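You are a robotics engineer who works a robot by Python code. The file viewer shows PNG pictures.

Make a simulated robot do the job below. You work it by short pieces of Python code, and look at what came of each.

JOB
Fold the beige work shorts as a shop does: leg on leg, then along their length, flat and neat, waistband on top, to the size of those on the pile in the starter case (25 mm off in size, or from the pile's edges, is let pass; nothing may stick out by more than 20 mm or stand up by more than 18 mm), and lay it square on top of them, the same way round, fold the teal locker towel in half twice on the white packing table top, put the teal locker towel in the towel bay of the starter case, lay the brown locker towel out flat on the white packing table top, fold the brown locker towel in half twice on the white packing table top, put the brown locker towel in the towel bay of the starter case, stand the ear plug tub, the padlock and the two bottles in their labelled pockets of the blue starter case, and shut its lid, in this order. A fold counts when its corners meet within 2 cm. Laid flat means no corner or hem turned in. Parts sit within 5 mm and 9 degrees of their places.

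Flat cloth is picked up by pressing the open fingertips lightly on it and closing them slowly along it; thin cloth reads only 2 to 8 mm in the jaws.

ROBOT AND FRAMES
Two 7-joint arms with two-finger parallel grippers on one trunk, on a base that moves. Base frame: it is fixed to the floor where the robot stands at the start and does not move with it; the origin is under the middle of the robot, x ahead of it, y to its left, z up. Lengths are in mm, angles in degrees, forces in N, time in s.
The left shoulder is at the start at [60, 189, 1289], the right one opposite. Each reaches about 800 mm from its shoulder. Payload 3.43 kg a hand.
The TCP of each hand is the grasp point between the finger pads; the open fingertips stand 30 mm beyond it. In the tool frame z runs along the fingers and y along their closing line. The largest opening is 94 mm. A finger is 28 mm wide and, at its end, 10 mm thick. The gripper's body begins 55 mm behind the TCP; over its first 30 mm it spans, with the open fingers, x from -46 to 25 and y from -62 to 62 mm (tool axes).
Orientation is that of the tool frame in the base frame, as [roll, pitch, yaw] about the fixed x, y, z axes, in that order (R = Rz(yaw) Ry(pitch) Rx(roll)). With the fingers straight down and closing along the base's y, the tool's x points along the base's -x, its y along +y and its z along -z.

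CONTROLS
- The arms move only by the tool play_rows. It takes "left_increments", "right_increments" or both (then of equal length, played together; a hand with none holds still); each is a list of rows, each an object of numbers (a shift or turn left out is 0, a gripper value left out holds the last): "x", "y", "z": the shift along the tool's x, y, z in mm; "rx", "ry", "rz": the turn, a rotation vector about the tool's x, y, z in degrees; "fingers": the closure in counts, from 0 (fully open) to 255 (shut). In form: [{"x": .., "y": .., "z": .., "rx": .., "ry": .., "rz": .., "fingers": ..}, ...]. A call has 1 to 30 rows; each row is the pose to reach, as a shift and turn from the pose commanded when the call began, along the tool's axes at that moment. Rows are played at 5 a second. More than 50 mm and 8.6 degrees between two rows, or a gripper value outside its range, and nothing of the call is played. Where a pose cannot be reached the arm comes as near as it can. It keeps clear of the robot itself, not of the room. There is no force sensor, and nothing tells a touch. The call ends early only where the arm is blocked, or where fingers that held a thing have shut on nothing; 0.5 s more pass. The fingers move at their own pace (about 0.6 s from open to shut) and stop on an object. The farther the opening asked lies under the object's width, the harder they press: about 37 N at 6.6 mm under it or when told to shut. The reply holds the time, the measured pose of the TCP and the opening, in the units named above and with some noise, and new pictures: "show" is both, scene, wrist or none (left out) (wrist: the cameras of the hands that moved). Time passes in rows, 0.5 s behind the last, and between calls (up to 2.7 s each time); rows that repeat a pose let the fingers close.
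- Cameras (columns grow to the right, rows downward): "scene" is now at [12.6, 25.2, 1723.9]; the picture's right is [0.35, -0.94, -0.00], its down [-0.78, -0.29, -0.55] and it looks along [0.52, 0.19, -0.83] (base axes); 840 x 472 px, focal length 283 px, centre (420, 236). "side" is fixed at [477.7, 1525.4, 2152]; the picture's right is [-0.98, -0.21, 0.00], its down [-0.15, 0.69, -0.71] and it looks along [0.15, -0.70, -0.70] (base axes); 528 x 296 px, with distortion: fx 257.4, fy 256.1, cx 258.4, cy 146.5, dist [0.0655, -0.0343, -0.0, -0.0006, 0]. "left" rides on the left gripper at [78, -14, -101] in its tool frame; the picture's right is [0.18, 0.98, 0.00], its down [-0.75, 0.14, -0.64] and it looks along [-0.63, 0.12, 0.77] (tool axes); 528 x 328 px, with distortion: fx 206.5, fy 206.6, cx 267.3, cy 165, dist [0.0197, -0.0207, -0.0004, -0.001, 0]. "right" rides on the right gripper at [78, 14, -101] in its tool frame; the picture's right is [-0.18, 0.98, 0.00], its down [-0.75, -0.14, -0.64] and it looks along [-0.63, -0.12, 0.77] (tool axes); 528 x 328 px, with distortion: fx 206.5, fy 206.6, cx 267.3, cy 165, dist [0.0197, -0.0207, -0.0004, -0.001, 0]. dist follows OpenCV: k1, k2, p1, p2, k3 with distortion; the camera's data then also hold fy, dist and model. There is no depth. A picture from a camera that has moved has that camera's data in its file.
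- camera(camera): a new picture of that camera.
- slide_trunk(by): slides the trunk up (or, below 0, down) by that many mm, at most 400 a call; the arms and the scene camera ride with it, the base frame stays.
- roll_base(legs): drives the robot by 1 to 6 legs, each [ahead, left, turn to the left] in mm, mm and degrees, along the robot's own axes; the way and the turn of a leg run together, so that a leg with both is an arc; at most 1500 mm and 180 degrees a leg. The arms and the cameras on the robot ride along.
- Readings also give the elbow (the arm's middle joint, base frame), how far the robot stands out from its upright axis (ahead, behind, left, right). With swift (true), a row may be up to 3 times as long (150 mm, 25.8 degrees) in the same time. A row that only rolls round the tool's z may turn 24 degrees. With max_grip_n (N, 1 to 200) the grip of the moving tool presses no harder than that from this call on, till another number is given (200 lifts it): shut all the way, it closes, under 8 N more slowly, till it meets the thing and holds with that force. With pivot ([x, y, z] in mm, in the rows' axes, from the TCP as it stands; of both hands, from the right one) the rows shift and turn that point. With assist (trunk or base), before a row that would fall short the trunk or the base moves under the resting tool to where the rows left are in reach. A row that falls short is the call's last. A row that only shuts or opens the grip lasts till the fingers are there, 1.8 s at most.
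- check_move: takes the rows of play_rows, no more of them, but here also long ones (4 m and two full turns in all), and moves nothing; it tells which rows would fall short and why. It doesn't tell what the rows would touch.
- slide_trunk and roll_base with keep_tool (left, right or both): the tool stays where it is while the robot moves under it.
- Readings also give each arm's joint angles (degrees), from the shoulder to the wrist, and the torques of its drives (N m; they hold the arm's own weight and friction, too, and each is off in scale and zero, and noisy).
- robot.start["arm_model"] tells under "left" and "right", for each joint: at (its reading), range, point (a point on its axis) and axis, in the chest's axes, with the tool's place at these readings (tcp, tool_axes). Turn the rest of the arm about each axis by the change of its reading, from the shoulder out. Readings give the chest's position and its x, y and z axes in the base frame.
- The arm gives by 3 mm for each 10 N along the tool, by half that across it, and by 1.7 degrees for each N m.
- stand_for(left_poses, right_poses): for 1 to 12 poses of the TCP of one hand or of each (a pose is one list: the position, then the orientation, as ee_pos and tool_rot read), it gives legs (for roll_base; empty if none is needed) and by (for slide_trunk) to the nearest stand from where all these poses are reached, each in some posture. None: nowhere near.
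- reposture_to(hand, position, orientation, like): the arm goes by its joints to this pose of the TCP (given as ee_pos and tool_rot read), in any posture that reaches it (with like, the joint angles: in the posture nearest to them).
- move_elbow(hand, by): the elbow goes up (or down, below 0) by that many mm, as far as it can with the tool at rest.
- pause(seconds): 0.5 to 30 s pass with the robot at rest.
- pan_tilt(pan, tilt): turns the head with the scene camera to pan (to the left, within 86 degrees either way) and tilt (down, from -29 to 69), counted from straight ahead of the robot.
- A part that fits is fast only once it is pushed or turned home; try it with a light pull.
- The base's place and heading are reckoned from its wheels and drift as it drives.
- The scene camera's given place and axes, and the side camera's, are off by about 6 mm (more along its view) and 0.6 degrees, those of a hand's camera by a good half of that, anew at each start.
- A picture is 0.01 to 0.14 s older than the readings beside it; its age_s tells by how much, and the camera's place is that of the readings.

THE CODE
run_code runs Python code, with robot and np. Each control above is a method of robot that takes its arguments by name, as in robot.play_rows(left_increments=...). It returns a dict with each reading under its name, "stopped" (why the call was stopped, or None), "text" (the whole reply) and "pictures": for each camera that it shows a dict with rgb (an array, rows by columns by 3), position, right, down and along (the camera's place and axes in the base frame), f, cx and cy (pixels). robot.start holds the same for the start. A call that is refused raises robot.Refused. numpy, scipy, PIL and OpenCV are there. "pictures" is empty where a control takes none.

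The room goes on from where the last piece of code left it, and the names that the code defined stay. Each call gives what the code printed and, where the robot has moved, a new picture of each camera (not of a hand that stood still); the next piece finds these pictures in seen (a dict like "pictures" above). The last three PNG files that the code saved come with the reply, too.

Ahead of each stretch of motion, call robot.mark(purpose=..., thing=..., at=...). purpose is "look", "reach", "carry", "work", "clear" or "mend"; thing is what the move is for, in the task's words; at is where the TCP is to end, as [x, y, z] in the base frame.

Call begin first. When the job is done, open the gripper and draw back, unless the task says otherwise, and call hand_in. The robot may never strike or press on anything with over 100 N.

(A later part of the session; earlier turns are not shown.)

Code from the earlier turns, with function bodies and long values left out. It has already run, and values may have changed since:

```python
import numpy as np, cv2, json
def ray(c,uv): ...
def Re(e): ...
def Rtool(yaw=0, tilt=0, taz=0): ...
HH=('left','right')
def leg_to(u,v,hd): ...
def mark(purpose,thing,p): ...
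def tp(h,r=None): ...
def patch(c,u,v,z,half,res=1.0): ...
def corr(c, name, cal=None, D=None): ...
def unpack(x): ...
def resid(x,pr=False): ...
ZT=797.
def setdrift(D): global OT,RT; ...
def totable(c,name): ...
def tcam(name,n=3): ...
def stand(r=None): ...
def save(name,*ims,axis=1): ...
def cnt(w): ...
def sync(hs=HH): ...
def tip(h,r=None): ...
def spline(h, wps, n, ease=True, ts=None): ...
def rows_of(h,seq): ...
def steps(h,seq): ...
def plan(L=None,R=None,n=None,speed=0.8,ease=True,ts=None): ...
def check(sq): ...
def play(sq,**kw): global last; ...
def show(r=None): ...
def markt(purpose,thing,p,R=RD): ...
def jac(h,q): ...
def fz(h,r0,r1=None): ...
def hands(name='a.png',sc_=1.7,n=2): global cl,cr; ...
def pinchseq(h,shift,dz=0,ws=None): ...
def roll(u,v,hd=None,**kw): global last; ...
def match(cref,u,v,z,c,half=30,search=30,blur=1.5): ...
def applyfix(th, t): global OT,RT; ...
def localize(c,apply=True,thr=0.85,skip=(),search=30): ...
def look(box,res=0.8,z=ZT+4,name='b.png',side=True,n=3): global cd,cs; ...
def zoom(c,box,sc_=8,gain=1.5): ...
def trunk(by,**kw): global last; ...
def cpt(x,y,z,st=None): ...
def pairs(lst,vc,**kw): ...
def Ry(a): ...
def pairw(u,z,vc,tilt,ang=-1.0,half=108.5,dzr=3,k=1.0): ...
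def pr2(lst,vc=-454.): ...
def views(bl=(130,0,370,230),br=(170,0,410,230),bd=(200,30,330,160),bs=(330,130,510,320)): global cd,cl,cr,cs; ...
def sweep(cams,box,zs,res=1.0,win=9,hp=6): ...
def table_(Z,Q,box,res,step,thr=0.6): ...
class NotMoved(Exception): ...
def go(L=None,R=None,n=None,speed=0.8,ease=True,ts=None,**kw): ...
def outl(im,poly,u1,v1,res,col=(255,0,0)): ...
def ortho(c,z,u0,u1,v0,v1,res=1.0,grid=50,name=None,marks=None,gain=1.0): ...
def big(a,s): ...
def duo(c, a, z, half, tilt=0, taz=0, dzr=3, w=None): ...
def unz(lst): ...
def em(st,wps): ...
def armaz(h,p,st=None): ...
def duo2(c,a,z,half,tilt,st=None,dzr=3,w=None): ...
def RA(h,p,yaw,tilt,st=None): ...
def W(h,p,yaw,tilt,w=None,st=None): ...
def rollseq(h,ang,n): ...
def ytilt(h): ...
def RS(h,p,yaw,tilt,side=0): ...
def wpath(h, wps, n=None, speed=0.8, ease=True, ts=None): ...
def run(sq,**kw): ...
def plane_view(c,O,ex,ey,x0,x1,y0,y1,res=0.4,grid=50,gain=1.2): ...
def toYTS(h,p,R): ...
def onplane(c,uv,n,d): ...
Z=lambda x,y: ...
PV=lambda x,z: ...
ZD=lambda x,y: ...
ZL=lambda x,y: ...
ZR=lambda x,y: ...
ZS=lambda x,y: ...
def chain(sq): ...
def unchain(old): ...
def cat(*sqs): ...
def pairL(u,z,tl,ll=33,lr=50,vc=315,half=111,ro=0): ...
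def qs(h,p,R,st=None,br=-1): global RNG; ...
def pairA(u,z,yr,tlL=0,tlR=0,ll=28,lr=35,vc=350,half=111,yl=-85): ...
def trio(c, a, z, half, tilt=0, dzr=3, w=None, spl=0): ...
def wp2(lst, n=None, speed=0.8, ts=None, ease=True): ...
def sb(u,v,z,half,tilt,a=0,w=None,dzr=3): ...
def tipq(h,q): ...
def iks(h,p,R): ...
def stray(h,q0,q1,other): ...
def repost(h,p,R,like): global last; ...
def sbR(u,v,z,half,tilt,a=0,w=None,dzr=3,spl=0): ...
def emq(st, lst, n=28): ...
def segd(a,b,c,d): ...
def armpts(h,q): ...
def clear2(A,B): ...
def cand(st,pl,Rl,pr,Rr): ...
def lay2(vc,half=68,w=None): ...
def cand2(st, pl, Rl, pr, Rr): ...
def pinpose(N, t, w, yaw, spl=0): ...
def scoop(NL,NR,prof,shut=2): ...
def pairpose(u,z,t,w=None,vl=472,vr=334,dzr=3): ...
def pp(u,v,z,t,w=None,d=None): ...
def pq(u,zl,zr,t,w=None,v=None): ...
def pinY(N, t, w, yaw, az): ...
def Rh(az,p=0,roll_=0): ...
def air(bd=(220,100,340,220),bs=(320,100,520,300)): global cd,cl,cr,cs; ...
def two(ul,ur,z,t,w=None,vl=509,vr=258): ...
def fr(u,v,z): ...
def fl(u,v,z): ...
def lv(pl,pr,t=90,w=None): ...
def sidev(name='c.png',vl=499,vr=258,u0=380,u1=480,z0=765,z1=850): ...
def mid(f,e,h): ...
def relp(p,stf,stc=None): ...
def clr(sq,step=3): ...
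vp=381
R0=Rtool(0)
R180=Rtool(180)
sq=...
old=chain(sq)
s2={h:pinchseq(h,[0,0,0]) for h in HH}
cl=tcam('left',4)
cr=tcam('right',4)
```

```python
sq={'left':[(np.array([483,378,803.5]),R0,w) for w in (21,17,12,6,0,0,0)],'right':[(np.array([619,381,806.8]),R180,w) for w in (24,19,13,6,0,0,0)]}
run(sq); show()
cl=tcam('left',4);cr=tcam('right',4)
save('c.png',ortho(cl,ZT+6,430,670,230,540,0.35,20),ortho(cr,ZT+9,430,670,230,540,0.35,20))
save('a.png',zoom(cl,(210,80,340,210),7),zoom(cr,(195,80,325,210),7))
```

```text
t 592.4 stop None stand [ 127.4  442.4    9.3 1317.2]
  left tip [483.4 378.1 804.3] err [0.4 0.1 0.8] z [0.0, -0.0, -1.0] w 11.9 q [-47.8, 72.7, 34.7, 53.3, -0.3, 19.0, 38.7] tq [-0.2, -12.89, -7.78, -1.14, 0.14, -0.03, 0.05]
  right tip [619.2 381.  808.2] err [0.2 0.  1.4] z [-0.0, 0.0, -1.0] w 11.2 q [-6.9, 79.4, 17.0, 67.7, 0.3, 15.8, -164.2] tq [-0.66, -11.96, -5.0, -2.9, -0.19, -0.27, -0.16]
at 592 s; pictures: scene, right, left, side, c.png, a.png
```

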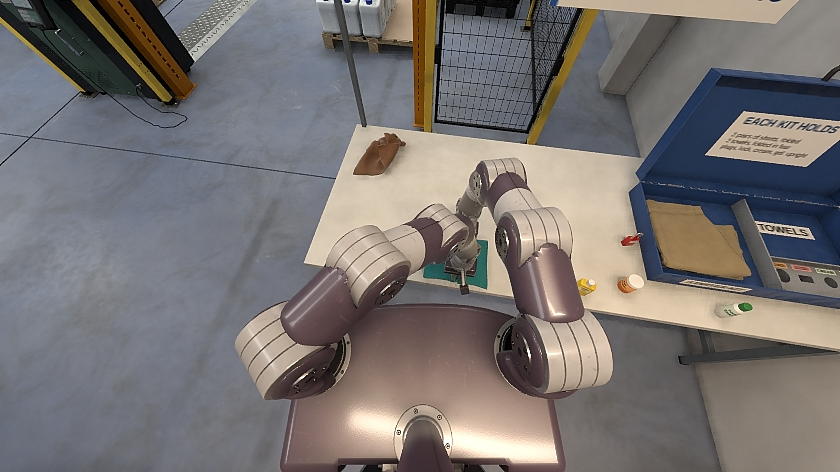

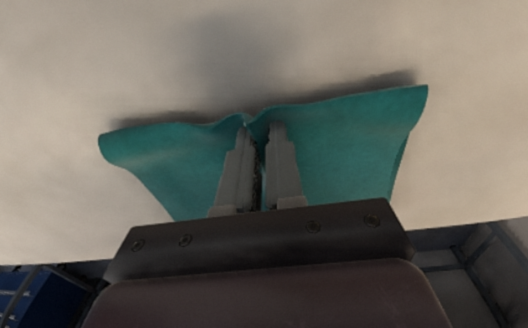

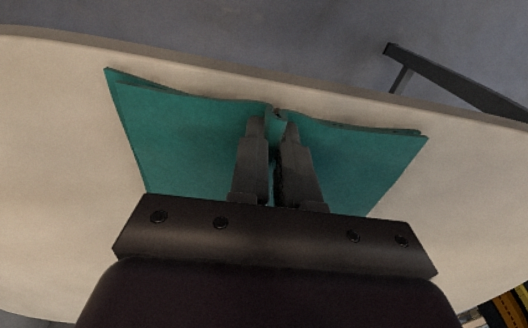

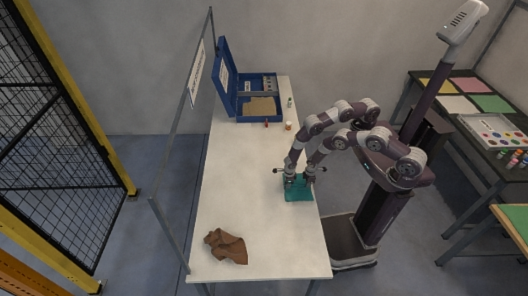

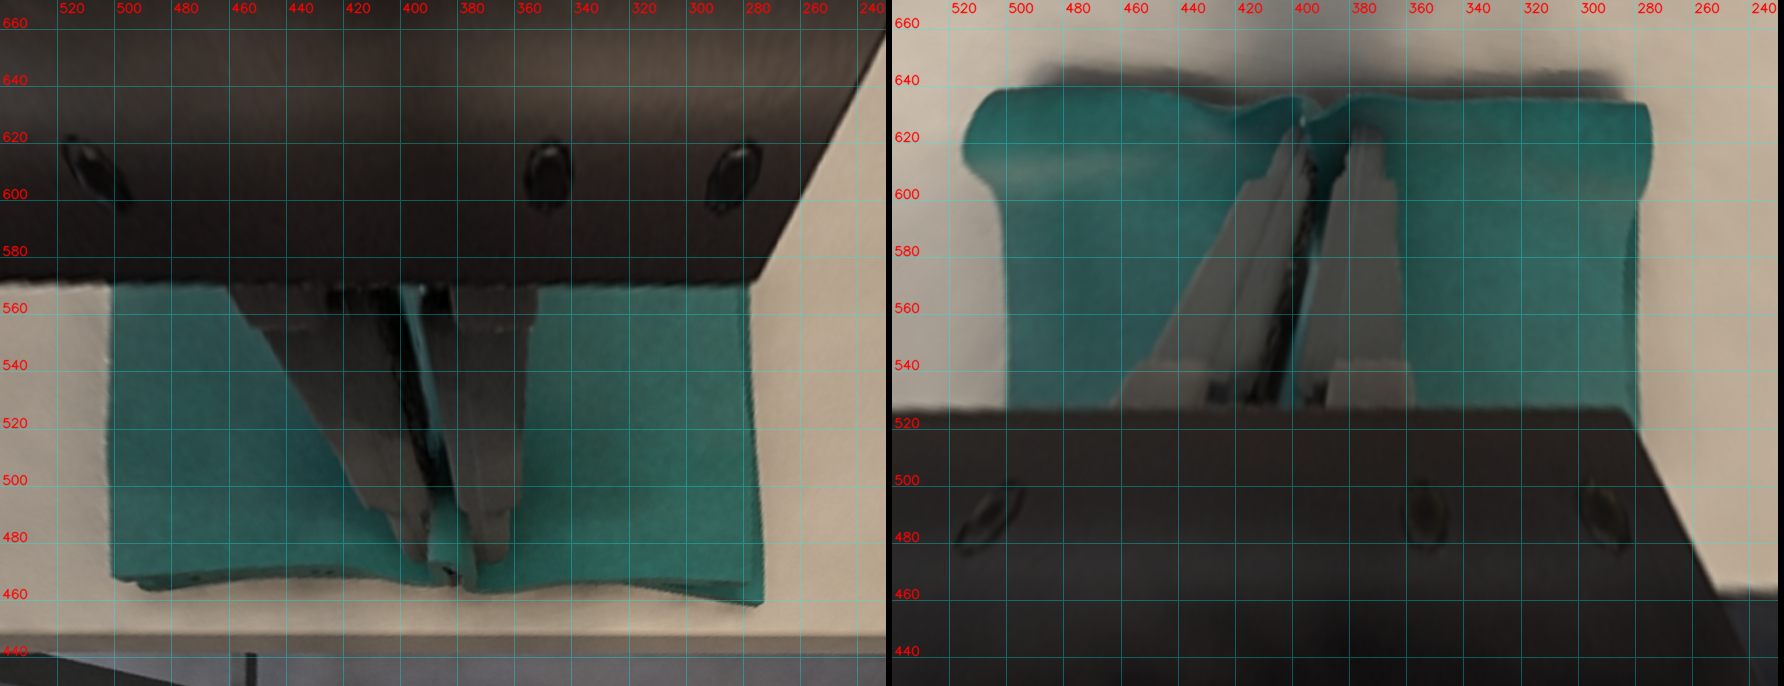

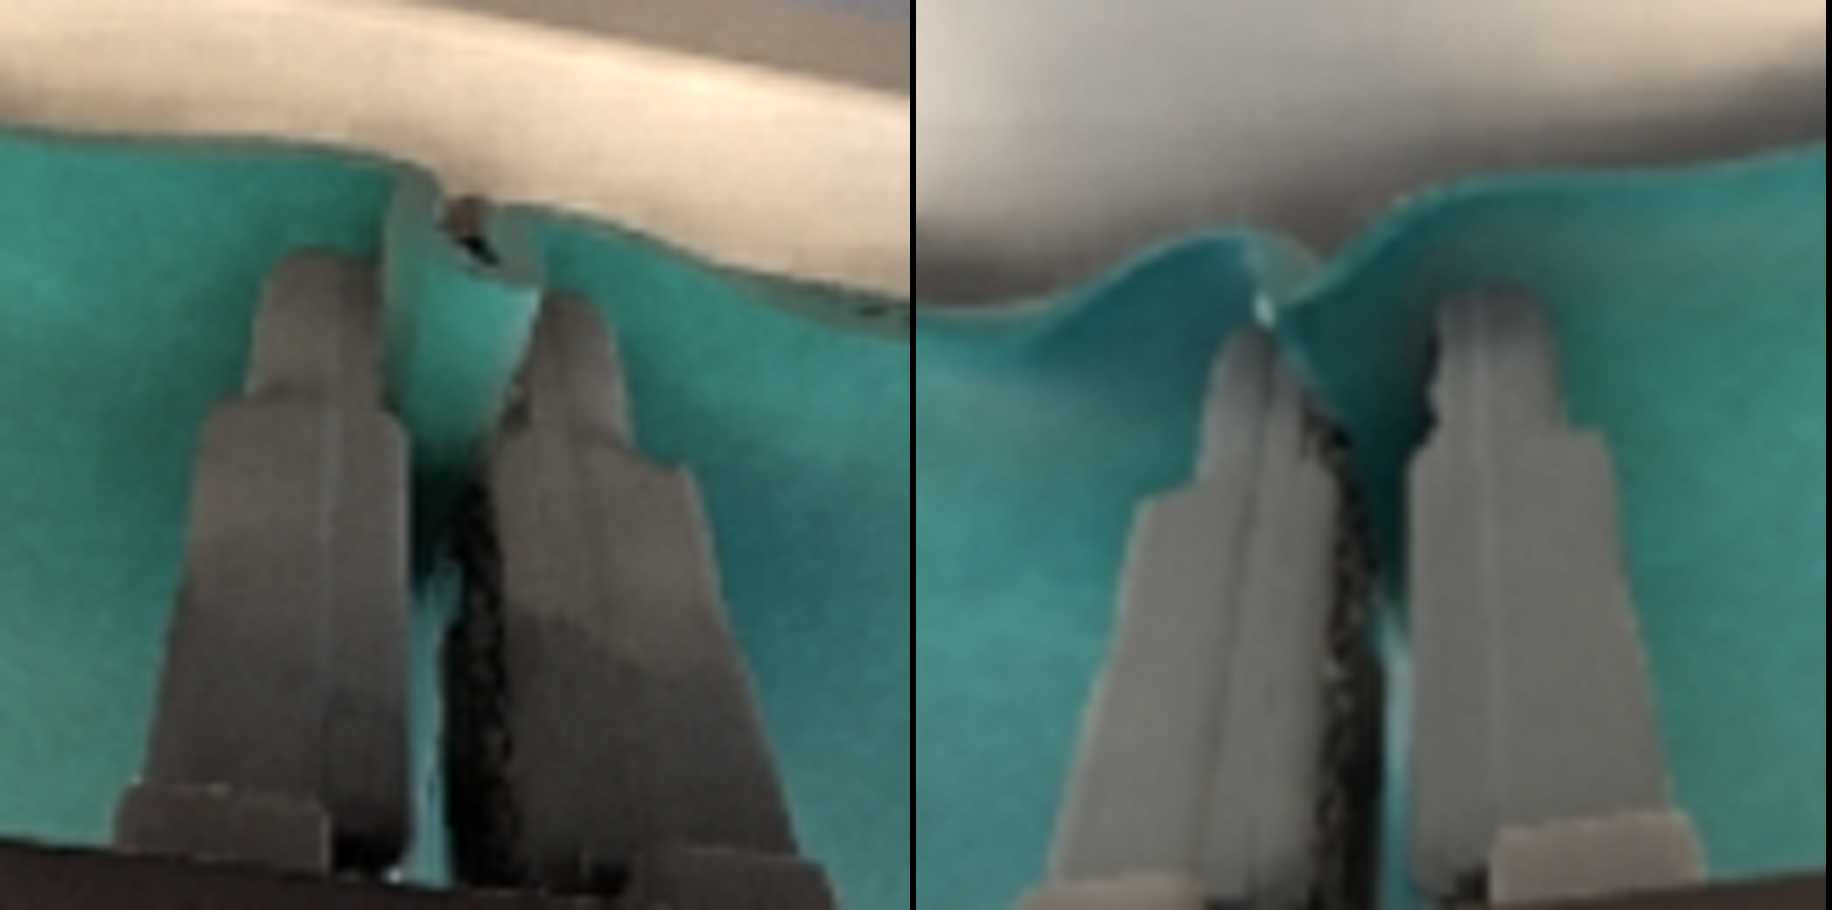

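```python
st=stand(); half=68
for u,v,z,t,a in [(551,380,935,0,90),(530,410,940,-3,65),(500,440,945,-8,40),(460,470,950,-15,15),(425,480,950,-22,0),(404,480,915,-27,0),(406,480,872,-27,0),(462,480,853,-22,0),(530,480,833,-14,0),(597,480,812,-8,0)]:
    A,B=sbR(u,v,z,half,t,a); print(u,v,z,t,a,cand(st,A[0],A[1],B[0],B[1]))
```

```text
551 380 935 0 90 ([-47.0, 49.0, 34.0, 75.0, -0.0, 23.0, 38.0], [-7.0, 55.0, 20.0, 84.0, 0.0, 20.0, -164.0], np.int64(123))
530 410 940 -3 65 ([-40.0, 44.0, 36.0, 87.0, 12.0, 14.0, -7.0], [-9.0, 55.0, 16.0, 92.0, -7.0, 19.0, -130.0], np.int64(131))
500 440 945 -8 40 ([-30.0, 41.0, 38.0, 91.0, 26.0, 16.0, -54.0], [-13.0, 52.0, 18.0, 97.0, -7.0, 21.0, -101.0], np.int64(135))
460 470 950 -15 15 ([-23.0, 44.0, 33.0, 92.0, 17.0, 25.0, -77.0], [-16.0, 52.0, 15.0, 105.0, 7.0, 23.0, -86.0], np.int64(136))
425 480 950 -22 0 ([-23.0, 44.0, 38.0, 85.0, 9.0, 36.0, -84.0], [-17.0, 52.0, 17.0, 109.0, 24.0, 24.0, -87.0], np.int64(136))
404 480 915 -27 0 ([-23.0, 52.0, 36.0, 81.0, 11.0, 37.0, -86.0], [-17.0, 61.0, 15.0, 105.0, 28.0, 26.0, -91.0], np.int64(136))
406 480 872 -27 0 ([-23.0, 61.0, 35.0, 75.0, 11.0, 36.0, -86.0], [-17.0, 67.0, 19.0, 96.0, 28.0, 25.0, -92.0], np.int64(136))
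462 480 853 -22 0 ([-22.0, 64.0, 39.0, 59.0, 7.0, 40.0, -84.0], [-14.0, 70.0, 19.0, 86.0, 20.0, 26.0, -86.0], np.int64(136))
530 480 833 -14 0 ([-21.0, 73.0, 31.0, 51.0, 5.0, 39.0, -82.0], [-12.0, 73.0, 20.0, 74.0, 12.0, 26.0, -80.0], np.int64(136))
597 480 812 -8 0 ([-20.0, 88.0, 19.0, 39.0, 2.0, 43.0, -81.0], [-10.0, 82.0, 15.0, 62.0, 6.0, 29.0, -76.0], np.int64(136))
at 592 s; pictures: none, as the robot has not moved
```

```python
markt('work','teal locker towel',[597,490,812])
up=lambda z:((np.array([483,378,z]),R0,None),(np.array([619,381,z+3.3]),R180,None))
lst=[up(860),up(925),sbR(535,405,945,half,-3,68,dzr=3.3),sbR(500,445,950,half,-9,40,dzr=3.3),sbR(460,478,952,half,-16,14,dzr=3.3),sbR(425,490,950,half,-22,0,dzr=3.3)]
L,R_=unz(lst); go(L,R_,speed=0.65); show()
last=robot.pause(seconds=0.5)
cl=tcam('left',4);cr=tcam('right',4)
save('a.png',zoom(cl,(170,0,350,160),5),zoom(cr,(185,0,365,160),5))
cs=tcam('scene',3); save('b.png',zoom(cs,(350,220,500,330),8,1.2))
```

```text
t 598.1 stop None stand [ 127.4  442.4    9.3 1317.1]
  left tip [423.9 557.1 948.7] err [-1.1 -0.9 -1.3] z [-0.37, -0.02, -0.93] w 8.5 q [-21.5, 34.8, 53.9, 74.6, 8.7, 38.3, -85.3] tq [2.4, -10.42, -9.08, -0.66, -1.53, 0.59, -0.1]
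  right tip [426.5 425.  952.5] err [ 1.5  3.  -0.8] z [-0.37, 0.0, -0.93] w 8.2 q [-19.3, 45.1, 29.5, 100.4, 24.1, 26.0, -84.8] tq [1.29, -10.45, -2.78, 0.7, -0.85, 0.92, 0.12]
at 599 s; pictures: scene, right, left, side, a.png, b.png
```

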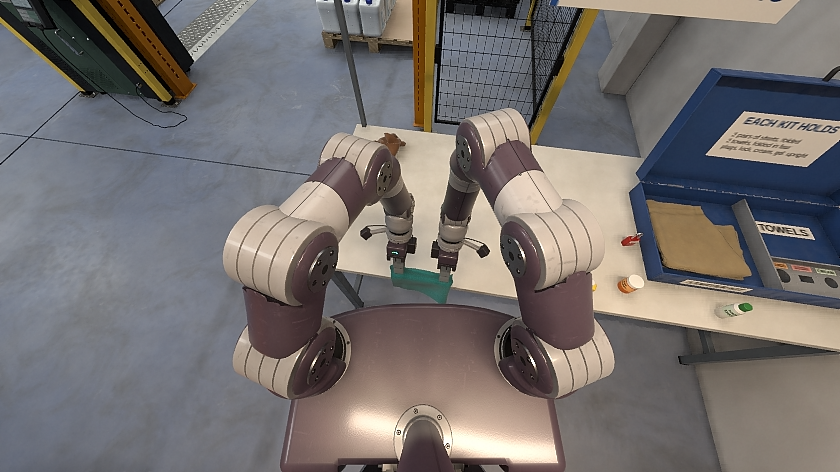

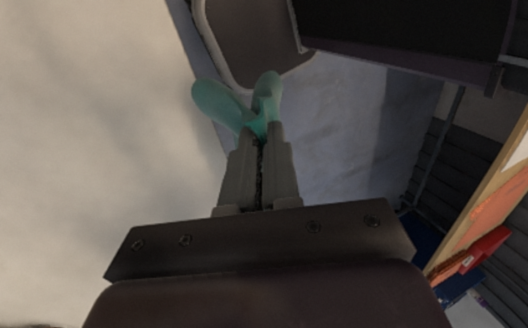

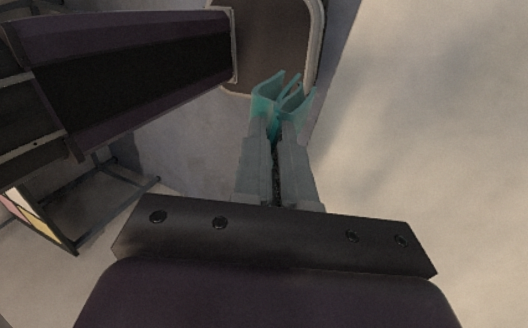

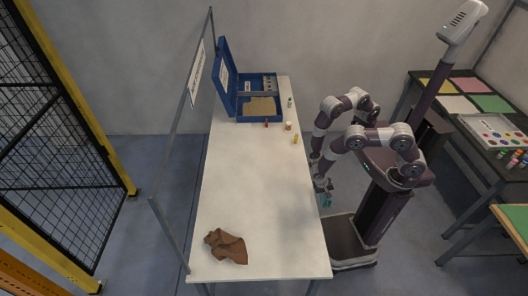

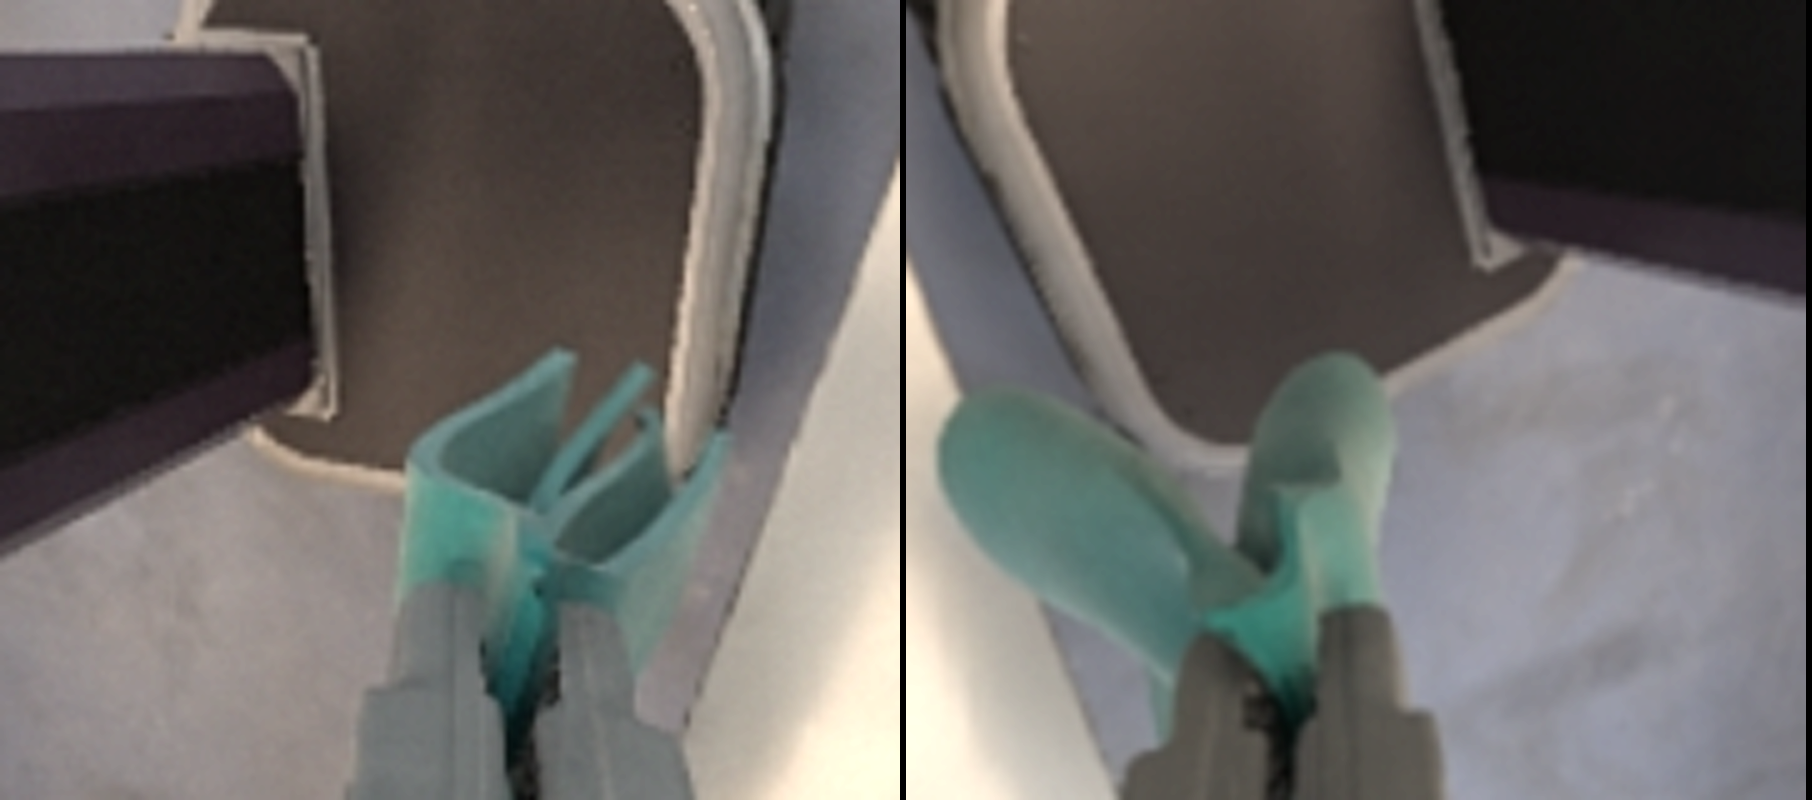

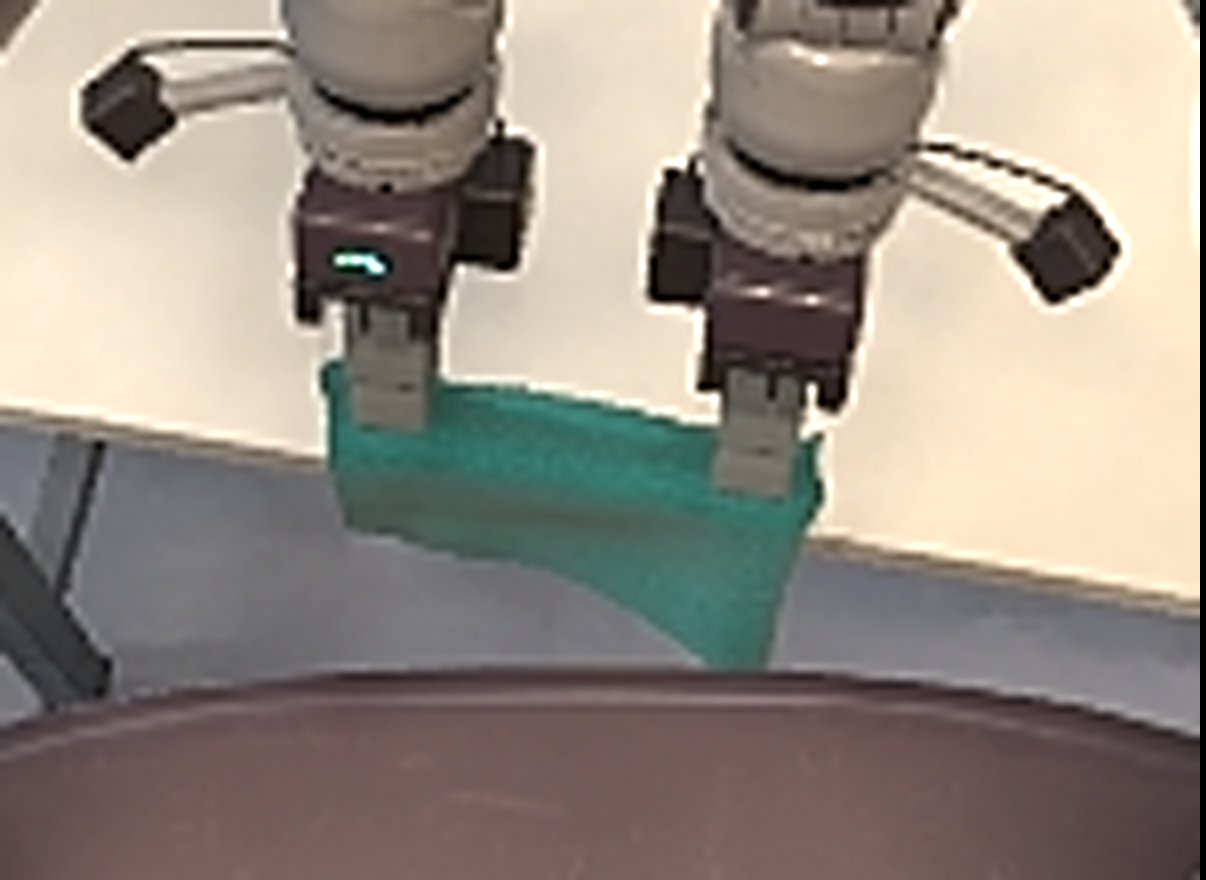

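```python
def onsph(c,uv,C,r):
    d=ray(c,np.array(uv,float)); d=d/np.linalg.norm(d); o=np.array(c['position'])-C
    b=o@d; q=b*b-(o@o-r*r); return np.array(c['position'])+d*(-b+np.sqrt(q))
for uv in [(193,86),(200,79),(271,71)]:
    print(uv,[onsph(cr,uv,tip('right')+[0,-15,0],r) for r in (95,108)])
for uv in [(283,70),(298,73),(300,82),(315,86)]:
    print(uv,[onsph(cl,uv,tip('left')+[0,20,0],r) for r in (105,115)])
cd=tcam('side',5); save('b.png',zoom(cd,(280,150,370,240),10,1.5))
```

```text
(193, 86) [array([462.8, 402.3, 865.1]), array([463., 406., 851.])]
(200, 79) [array([454.3, 399. , 862.3]), array([453.9, 402.3, 848.3])]
(271, 71) [array([384.4, 410.4, 867.3]), array([380.1, 414.1, 855. ])]
(283, 70) [array([399.3, 570.4, 846.8]), array([396.9, 567.7, 837.3])]
(298, 73) [array([415.5, 571.4, 844.2]), array([413.7, 568.7, 834.4])]
(300, 82) [array([420.4, 563.4, 844.6]), array([418.8, 560.4, 835. ])]
(315, 86) [array([437.3, 564.5, 845.3]), array([436.4, 561.5, 835.4])]
at 599 s; pictures: b.png
```

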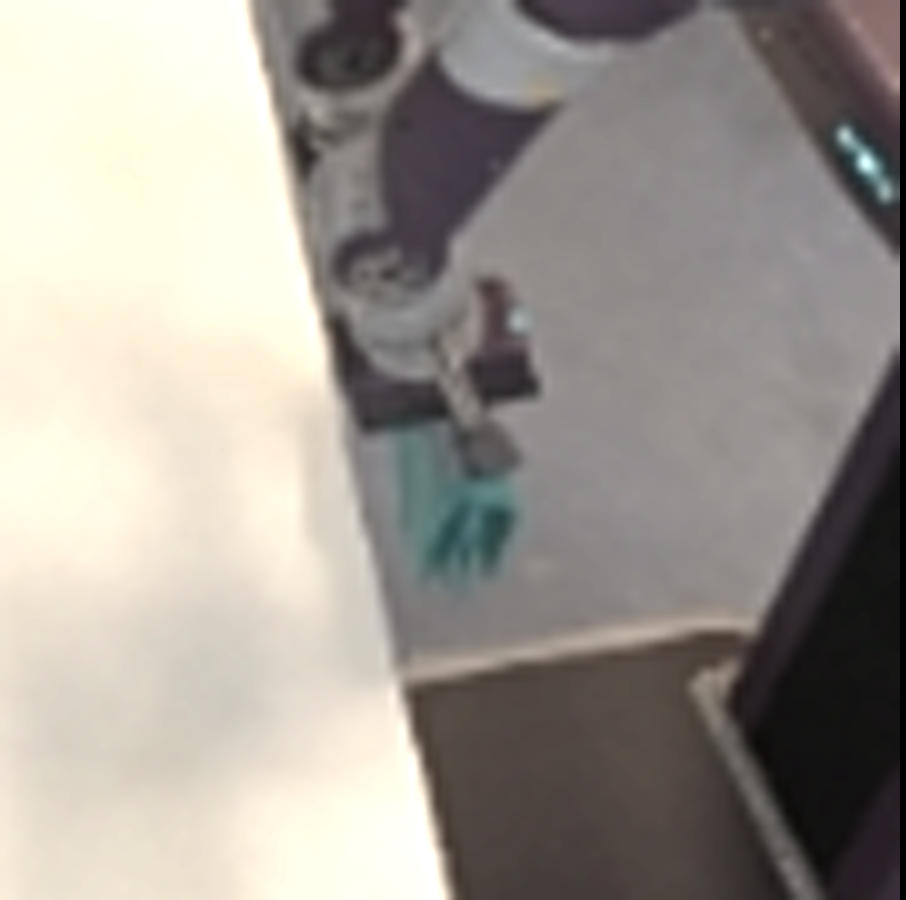

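```python
half=65.5
lst=[sbR(403,490,918,half,-27,0,dzr=3.3),sbR(405,490,872,half,-27,0,dzr=3.3),sbR(462,490,853,half,-24,0,dzr=3.3),sbR(530,490,833,half,-17,0,dzr=3.3),sbR(590,490,817,half,-11,0,dzr=3.3)]
L,R_=unz(lst); go(L,R_,speed=0.5); show()
cl=tcam('left',4);cr=tcam('right',4)
save('a.png',zoom(cl,(90,40,310,200),4.2),zoom(cr,(225,40,445,200),4.2))
look((420,660,370,620),0.35,z=ZT+8,side=False)
save('c.png',ortho(cl,ZT+8,440,620,500,620,0.22,10),ortho(cr,ZT+11,440,620,360,480,0.22,10))
```

```text
t 603.1 stop None stand [ 127.4  442.4    9.3 1317.2]
  left tip [588.1 555.9 816.3] err [-1.9  0.4 -0.7] z [-0.2, -0.01, -0.98] w 8.2 q [-18.8, 84.2, 26.6, 32.6, 3.0, 48.0, -82.7] tq [2.46, -15.76, -10.16, -2.61, -0.92, -0.05, 0.06]
  right tip [589.3 426.3 821.4] err [-0.7  1.8  1.1] z [-0.2, 0.0, -0.98] w 8.2 q [-11.9, 80.6, 16.7, 60.0, 7.6, 33.5, -75.3] tq [1.22, -13.11, -5.9, -2.99, -0.5, 0.03, -0.06]
at 603 s; pictures: scene, right, left, side, a.png, b.png, c.png
```

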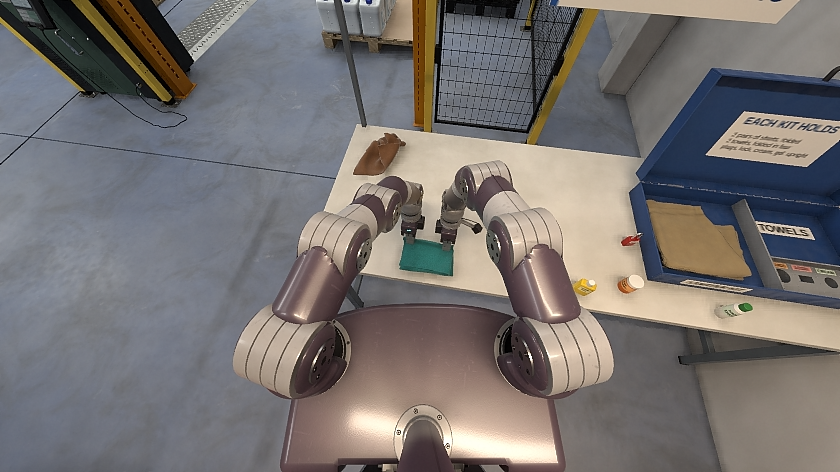

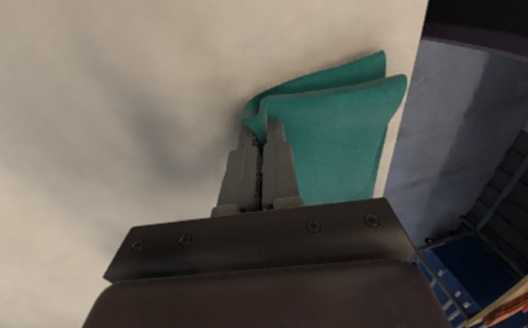

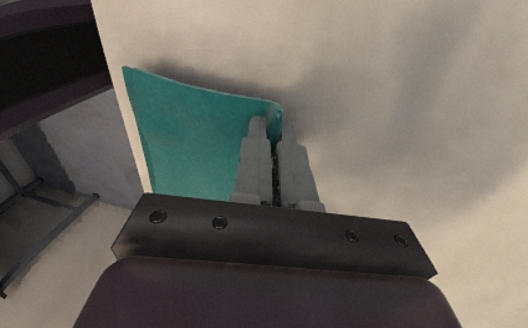

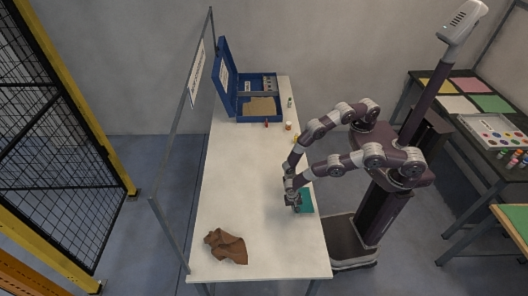

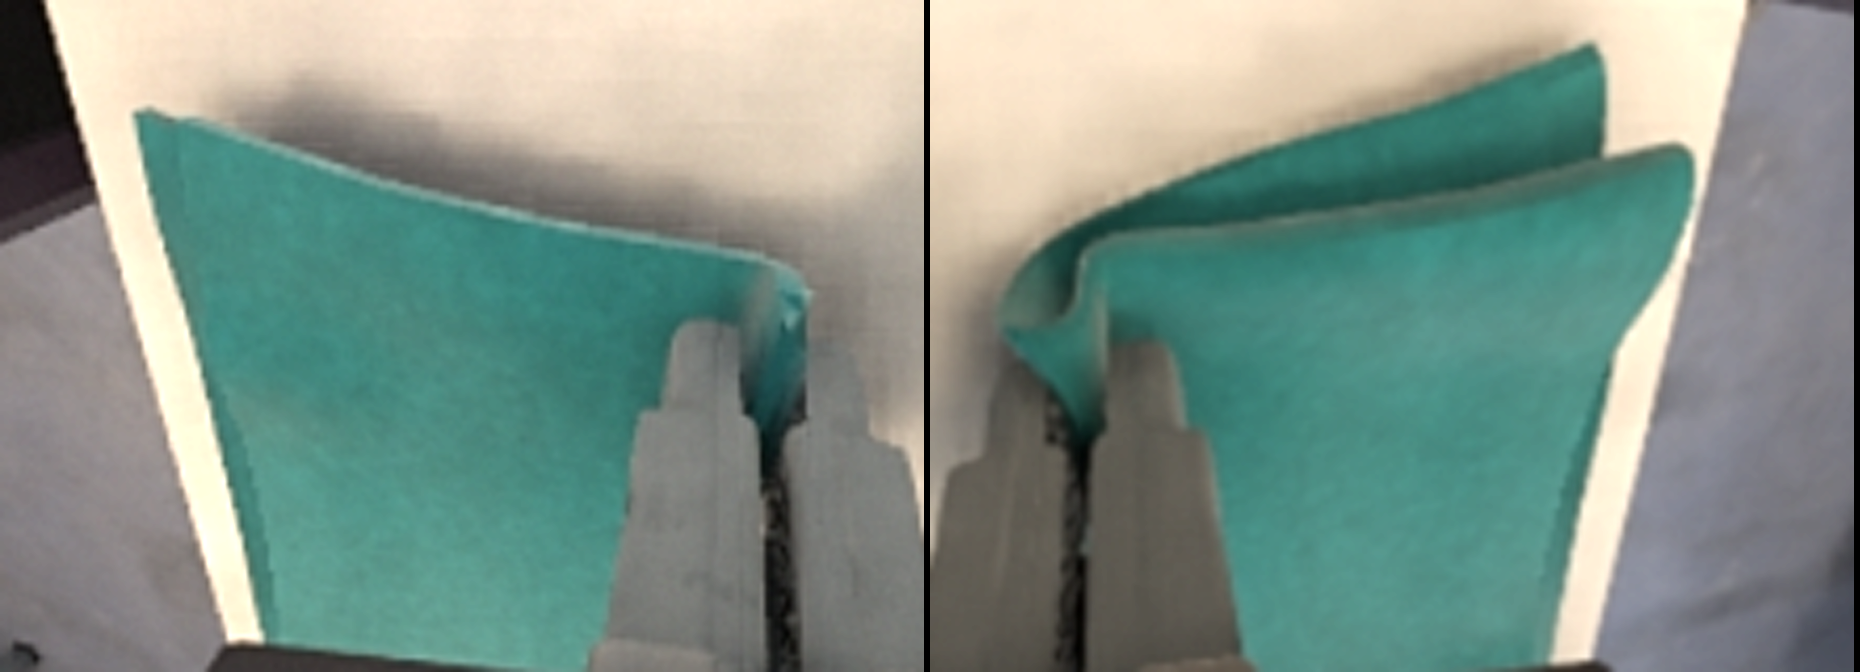

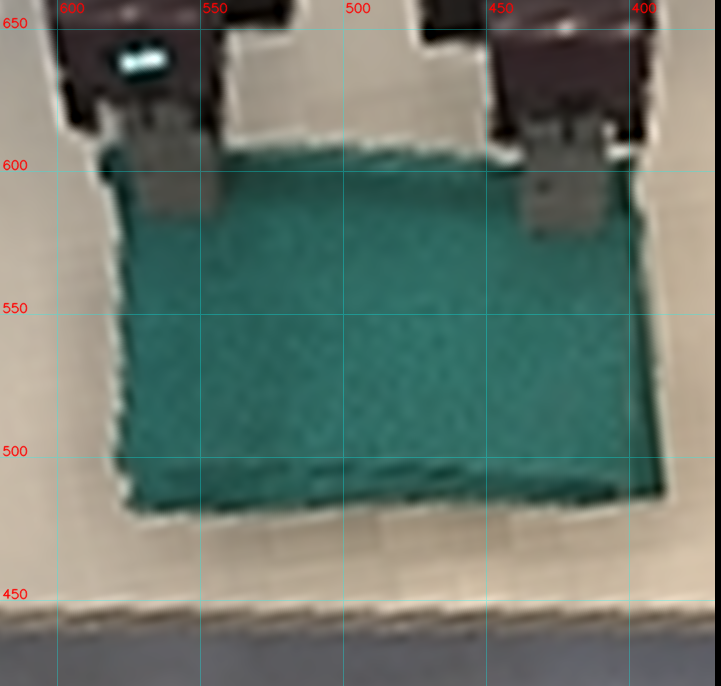

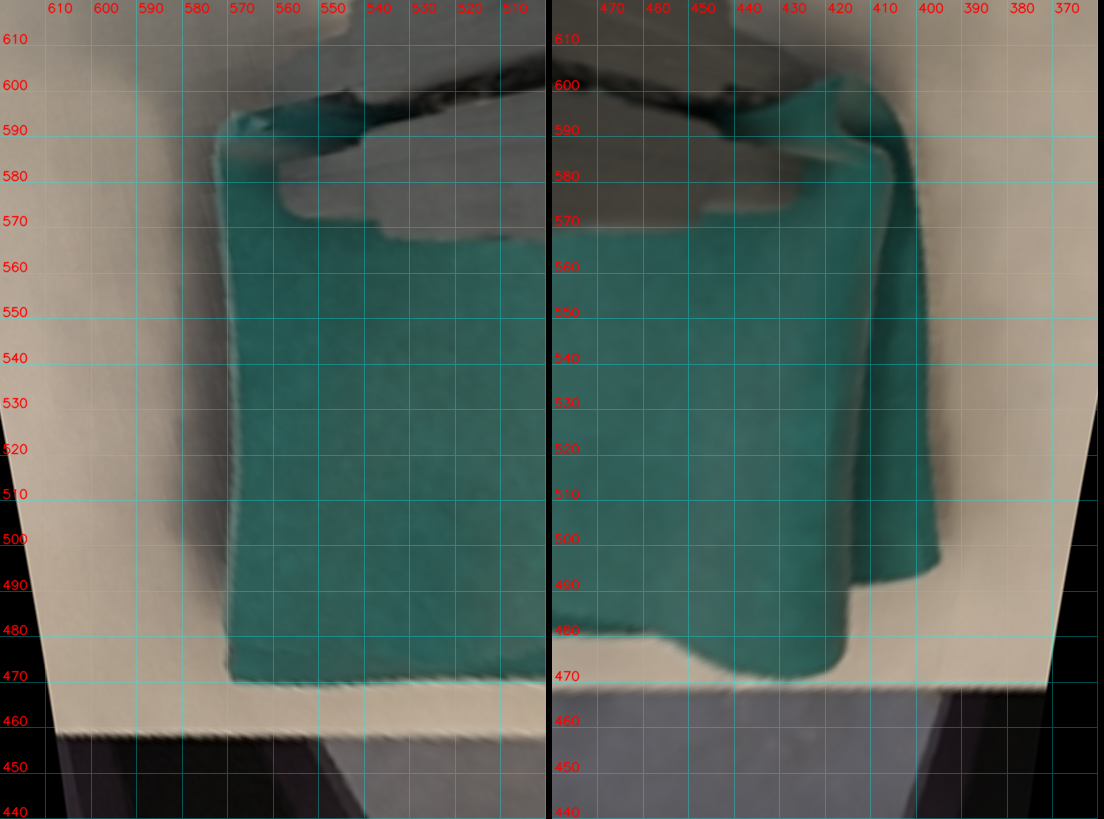

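```python
for st in [(345,490,0,1317),(345,478,9.3,1317),(365,490,0,1317),(345,490,0,1260)]:
    print(st)
    for u,z,t in [(589,817,-11),(560,872,-30),(560,872,-45),(600,820,-45),(600,820,-40)]:
        A,B=sbR(u,490,z,half,t,0); print('  ',u,z,t,cand(st,A[0],A[1],B[0],B[1]))
```

```text
(345, 490, 0, 1317)
   589 817 -11 ([-28.0, 70.0, 27.0, 98.0, -40.0, -8.0, -22.0], [-28.0, 76.0, 15.0, 107.0, -32.0, -10.0, -30.0], np.int64(89))
   560 872 -30 ([-24.0, 64.0, 27.0, 96.0, 31.0, 24.0, -97.0], [-24.0, 70.0, 15.0, 104.0, 33.0, 22.0, -100.0], np.int64(128))
   560 872 -45 ([-21.0, 73.0, 25.0, 80.0, 20.0, 46.0, -89.0], [-21.0, 76.0, 18.0, 86.0, 21.0, 45.0, -90.0], np.int64(131))
   600 820 -45 ([-19.0, 88.0, 19.0, 63.0, 16.0, 55.0, -86.0], [-19.0, 88.0, 18.0, 65.0, 16.0, 54.0, -86.0], np.int64(131))
   600 820 -40 ([-20.0, 79.0, 31.0, 61.0, 17.0, 48.0, -86.0], [-20.0, 82.0, 23.0, 68.0, 17.0, 47.0, -87.0], np.int64(131))
(345, 478, 9.3, 1317)
   589 817 -11 ([-34.0, 70.0, 26.0, 94.0, -83.0, -5.0, 17.0], [-22.0, 76.0, 17.0, 110.0, -23.0, -15.0, -37.0], np.int64(99))
   560 872 -30 ([-30.0, 64.0, 28.0, 89.0, 22.0, 29.0, -91.0], [-17.0, 70.0, 16.0, 109.0, 47.0, 18.0, -112.0], np.int64(130))
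   560 872 -45 ([-28.0, 73.0, 28.0, 71.0, 16.0, 53.0, -87.0], [-14.0, 76.0, 17.0, 93.0, 25.0, 40.0, -93.0], np.int64(131))
   600 820 -45 no ik left
   600 820 -40 ([-27.0, 82.0, 29.0, 54.0, 14.0, 55.0, -85.0], [-12.0, 82.0, 21.0, 77.0, 21.0, 40.0, -90.0], np.int64(131))
(365, 490, 0, 1317)
   589 817 -11 ([-30.0, 70.0, 29.0, 101.0, -30.0, -11.0, -31.0], [-30.0, 76.0, 17.0, 109.0, -25.0, -13.0, -36.0], np.int64(69))
   560 872 -30 ([-26.0, 64.0, 28.0, 99.0, 38.0, 21.0, -104.0], [-26.0, 70.0, 16.0, 107.0, 42.0, 19.0, -108.0], np.int64(112))
   560 872 -45 ([-22.0, 73.0, 24.0, 85.0, 23.0, 43.0, -91.0], [-22.0, 76.0, 17.0, 91.0, 24.0, 41.0, -92.0], np.int64(131))
   600 820 -45 ([-20.0, 82.0, 31.0, 59.0, 17.0, 53.0, -86.0], [-20.0, 82.0, 29.0, 62.0, 18.0, 52.0, -87.0], np.int64(131))
   600 820 -40 ([-21.0, 79.0, 29.0, 68.0, 19.0, 44.0, -88.0], [-21.0, 82.0, 21.0, 75.0, 20.0, 42.0, -89.0], np.int64(131))
(345, 490, 0, 1260)
   589 817 -11 ([-28.0, 58.0, 29.0, 108.0, -48.0, -7.0, -15.0], [-28.0, 64.0, 17.0, 115.0, -38.0, -8.0, -25.0], np.int64(95))
   560 872 -30 ([-24.0, 52.0, 29.0, 103.0, 28.0, 26.0, -94.0], [-24.0, 58.0, 17.0, 111.0, 30.0, 24.0, -97.0], np.int64(131))
   560 872 -45 ([-21.0, 61.0, 27.0, 89.0, 20.0, 47.0, -89.0], [-21.0, 67.0, 15.0, 98.0, 21.0, 46.0, -90.0], np.int64(131))
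   600 820 -45 ([-19.0, 73.0, 27.0, 70.0, 16.0, 55.0, -86.0], [-19.0, 76.0, 19.0, 76.0, 17.0, 53.0, -87.0], np.int64(131))
   600 820 -40 ([-20.0, 70.0, 26.0, 78.0, 17.0, 46.0, -87.0], [-20.0, 73.0, 19.0, 83.0, 18.0, 45.0, -87.0], np.int64(131))
at 603 s; pictures: none, as the robot has not moved
```

```python
markt('work','teal locker towel',[572,490,822])
lst=[sbR(578,490,845,half,-15,0,dzr=3.3),sbR(550,490,878,half,-21,0,dzr=3.3)]
L,R_=unz(lst); go(L,R_,speed=0.5)
roll(298,490,0,keep_tool='both'); show()
cl=tcam('left',4);cr=tcam('right',4)
save('a.png',zoom(cl,(150,20,370,180),4.2),zoom(cr,(165,20,385,180),4.2))
```

```text
t 608.5 stop None stand [ 303.4  485.9    0.6 1320.6]
  left tip [551.9 559.2 877.7] err [0. 0. 0.] z [-0.36, -0.0, -0.93] w 8.2 q [-23.9, 49.8, 47.0, 85.5, 27.0, 18.6, -93.2] tq [0.58, -10.46, -7.4, 0.66, -0.25, 0.5, 0.08]
  right tip [553.4 428.5 880.3] err [0. 0. 0.] z [-0.35, -0.0, -0.94] w 8.2 q [-24.7, 49.8, 46.0, 86.6, 28.3, 18.3, -93.5] tq [-0.32, -10.46, -4.16, -0.96, -0.28, 0.72, 0.08]
at 609 s; pictures: scene, right, left, side, a.png
```

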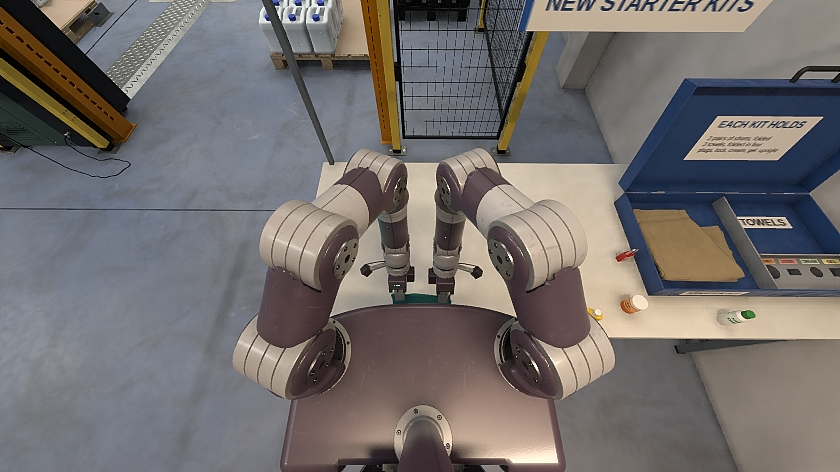

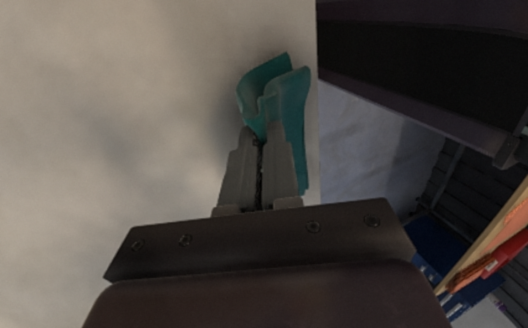

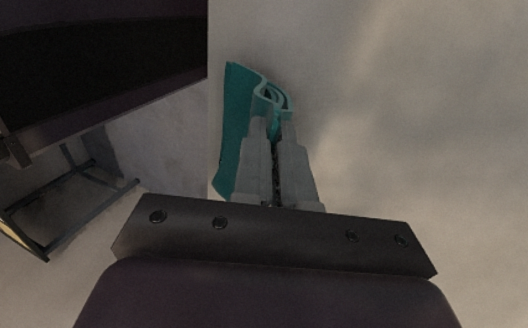

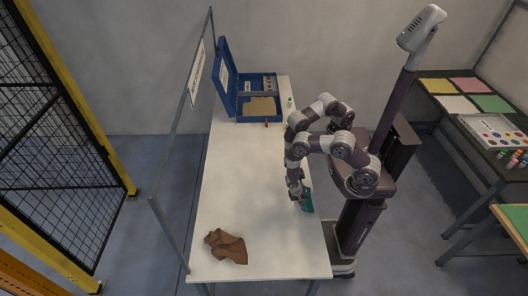

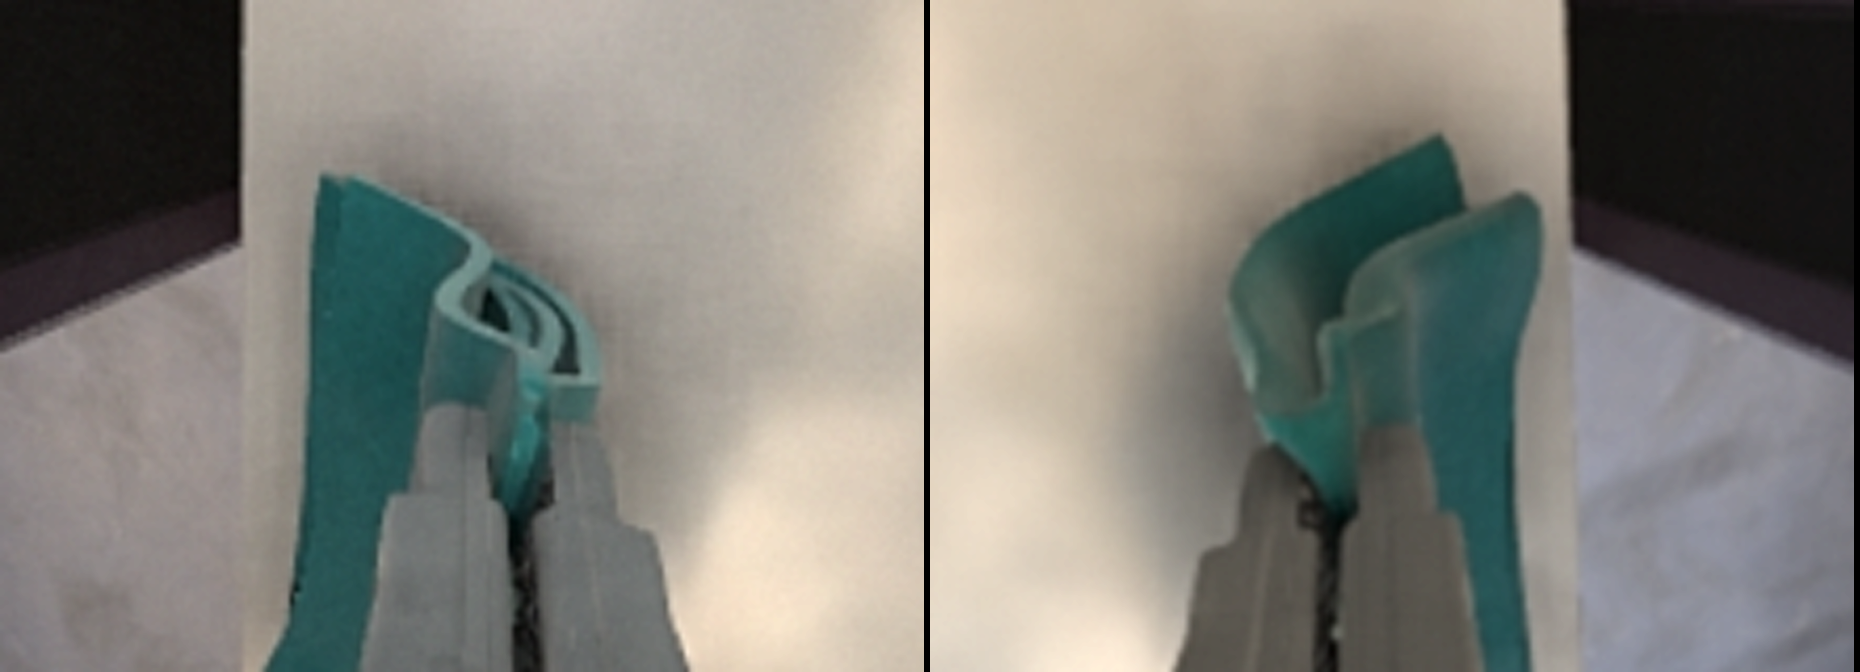

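```python
vv=493.8
lst=[sbR(538,vv,892,half,-36,0,dzr=3),sbR(538,vv,886,half,-44,0,dzr=3),sbR(556,vv,852,half,-43,0,dzr=3),sbR(572,vv,823,half,-39,0,dzr=3)]
st=stand()
for A,B in lst: print(cand(st,A[0],A[1],B[0],B[1]))
L,R_=unz(lst); go(L,R_,speed=0.45); show()
cl=tcam('left',4);cr=tcam('right',4)
save('a.png',zoom(cl,(120,20,340,180),4.2),zoom(cr,(195,20,415,180),4.2))
save('c.png',ortho(cl,ZT+8,440,620,500,620,0.22,10),ortho(cr,ZT+11,440,620,360,480,0.22,10))
```

```text
([-21.0, 55.0, 45.0, 75.0, 18.0, 40.0, -88.0], [-22.0, 55.0, 44.0, 76.0, 20.0, 41.0, -87.0], np.int64(131))
([-19.0, 61.0, 47.0, 61.0, 16.0, 54.0, -86.0], [-21.0, 61.0, 46.0, 63.0, 18.0, 54.0, -85.0], np.int64(131))
([-19.0, 73.0, 36.0, 60.0, 15.0, 53.0, -86.0], [-20.0, 73.0, 35.0, 61.0, 17.0, 53.0, -85.0], np.int64(131))
([-18.0, 76.0, 40.0, 51.0, 14.0, 52.0, -85.0], [-20.0, 73.0, 47.0, 44.0, 15.0, 54.0, -83.0], np.int64(131))
t 611.6 stop None stand [ 303.3  485.9    0.6 1320.4]
  left tip [572.4 559.1 823. ] err [ 0.4 -0.2 -0. ] z [-0.63, -0.0, -0.77] w 8.2 q [-18.9, 79.2, 30.0, 60.3, 15.4, 49.2, -85.4] tq [0.06, -13.59, -7.07, -0.35, -0.51, 0.46, 0.04]
  right tip [572.4 429.1 826.4] err [0.4 0.8 0.4] z [-0.63, 0.0, -0.77] w 7.8 q [-19.2, 78.6, 29.5, 61.8, 16.7, 48.7, -85.5] tq [-0.58, -12.81, -3.98, -0.65, -0.53, 0.72, -0.01]
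at 612 s; pictures: scene, right, left, side, a.png, c.png
```

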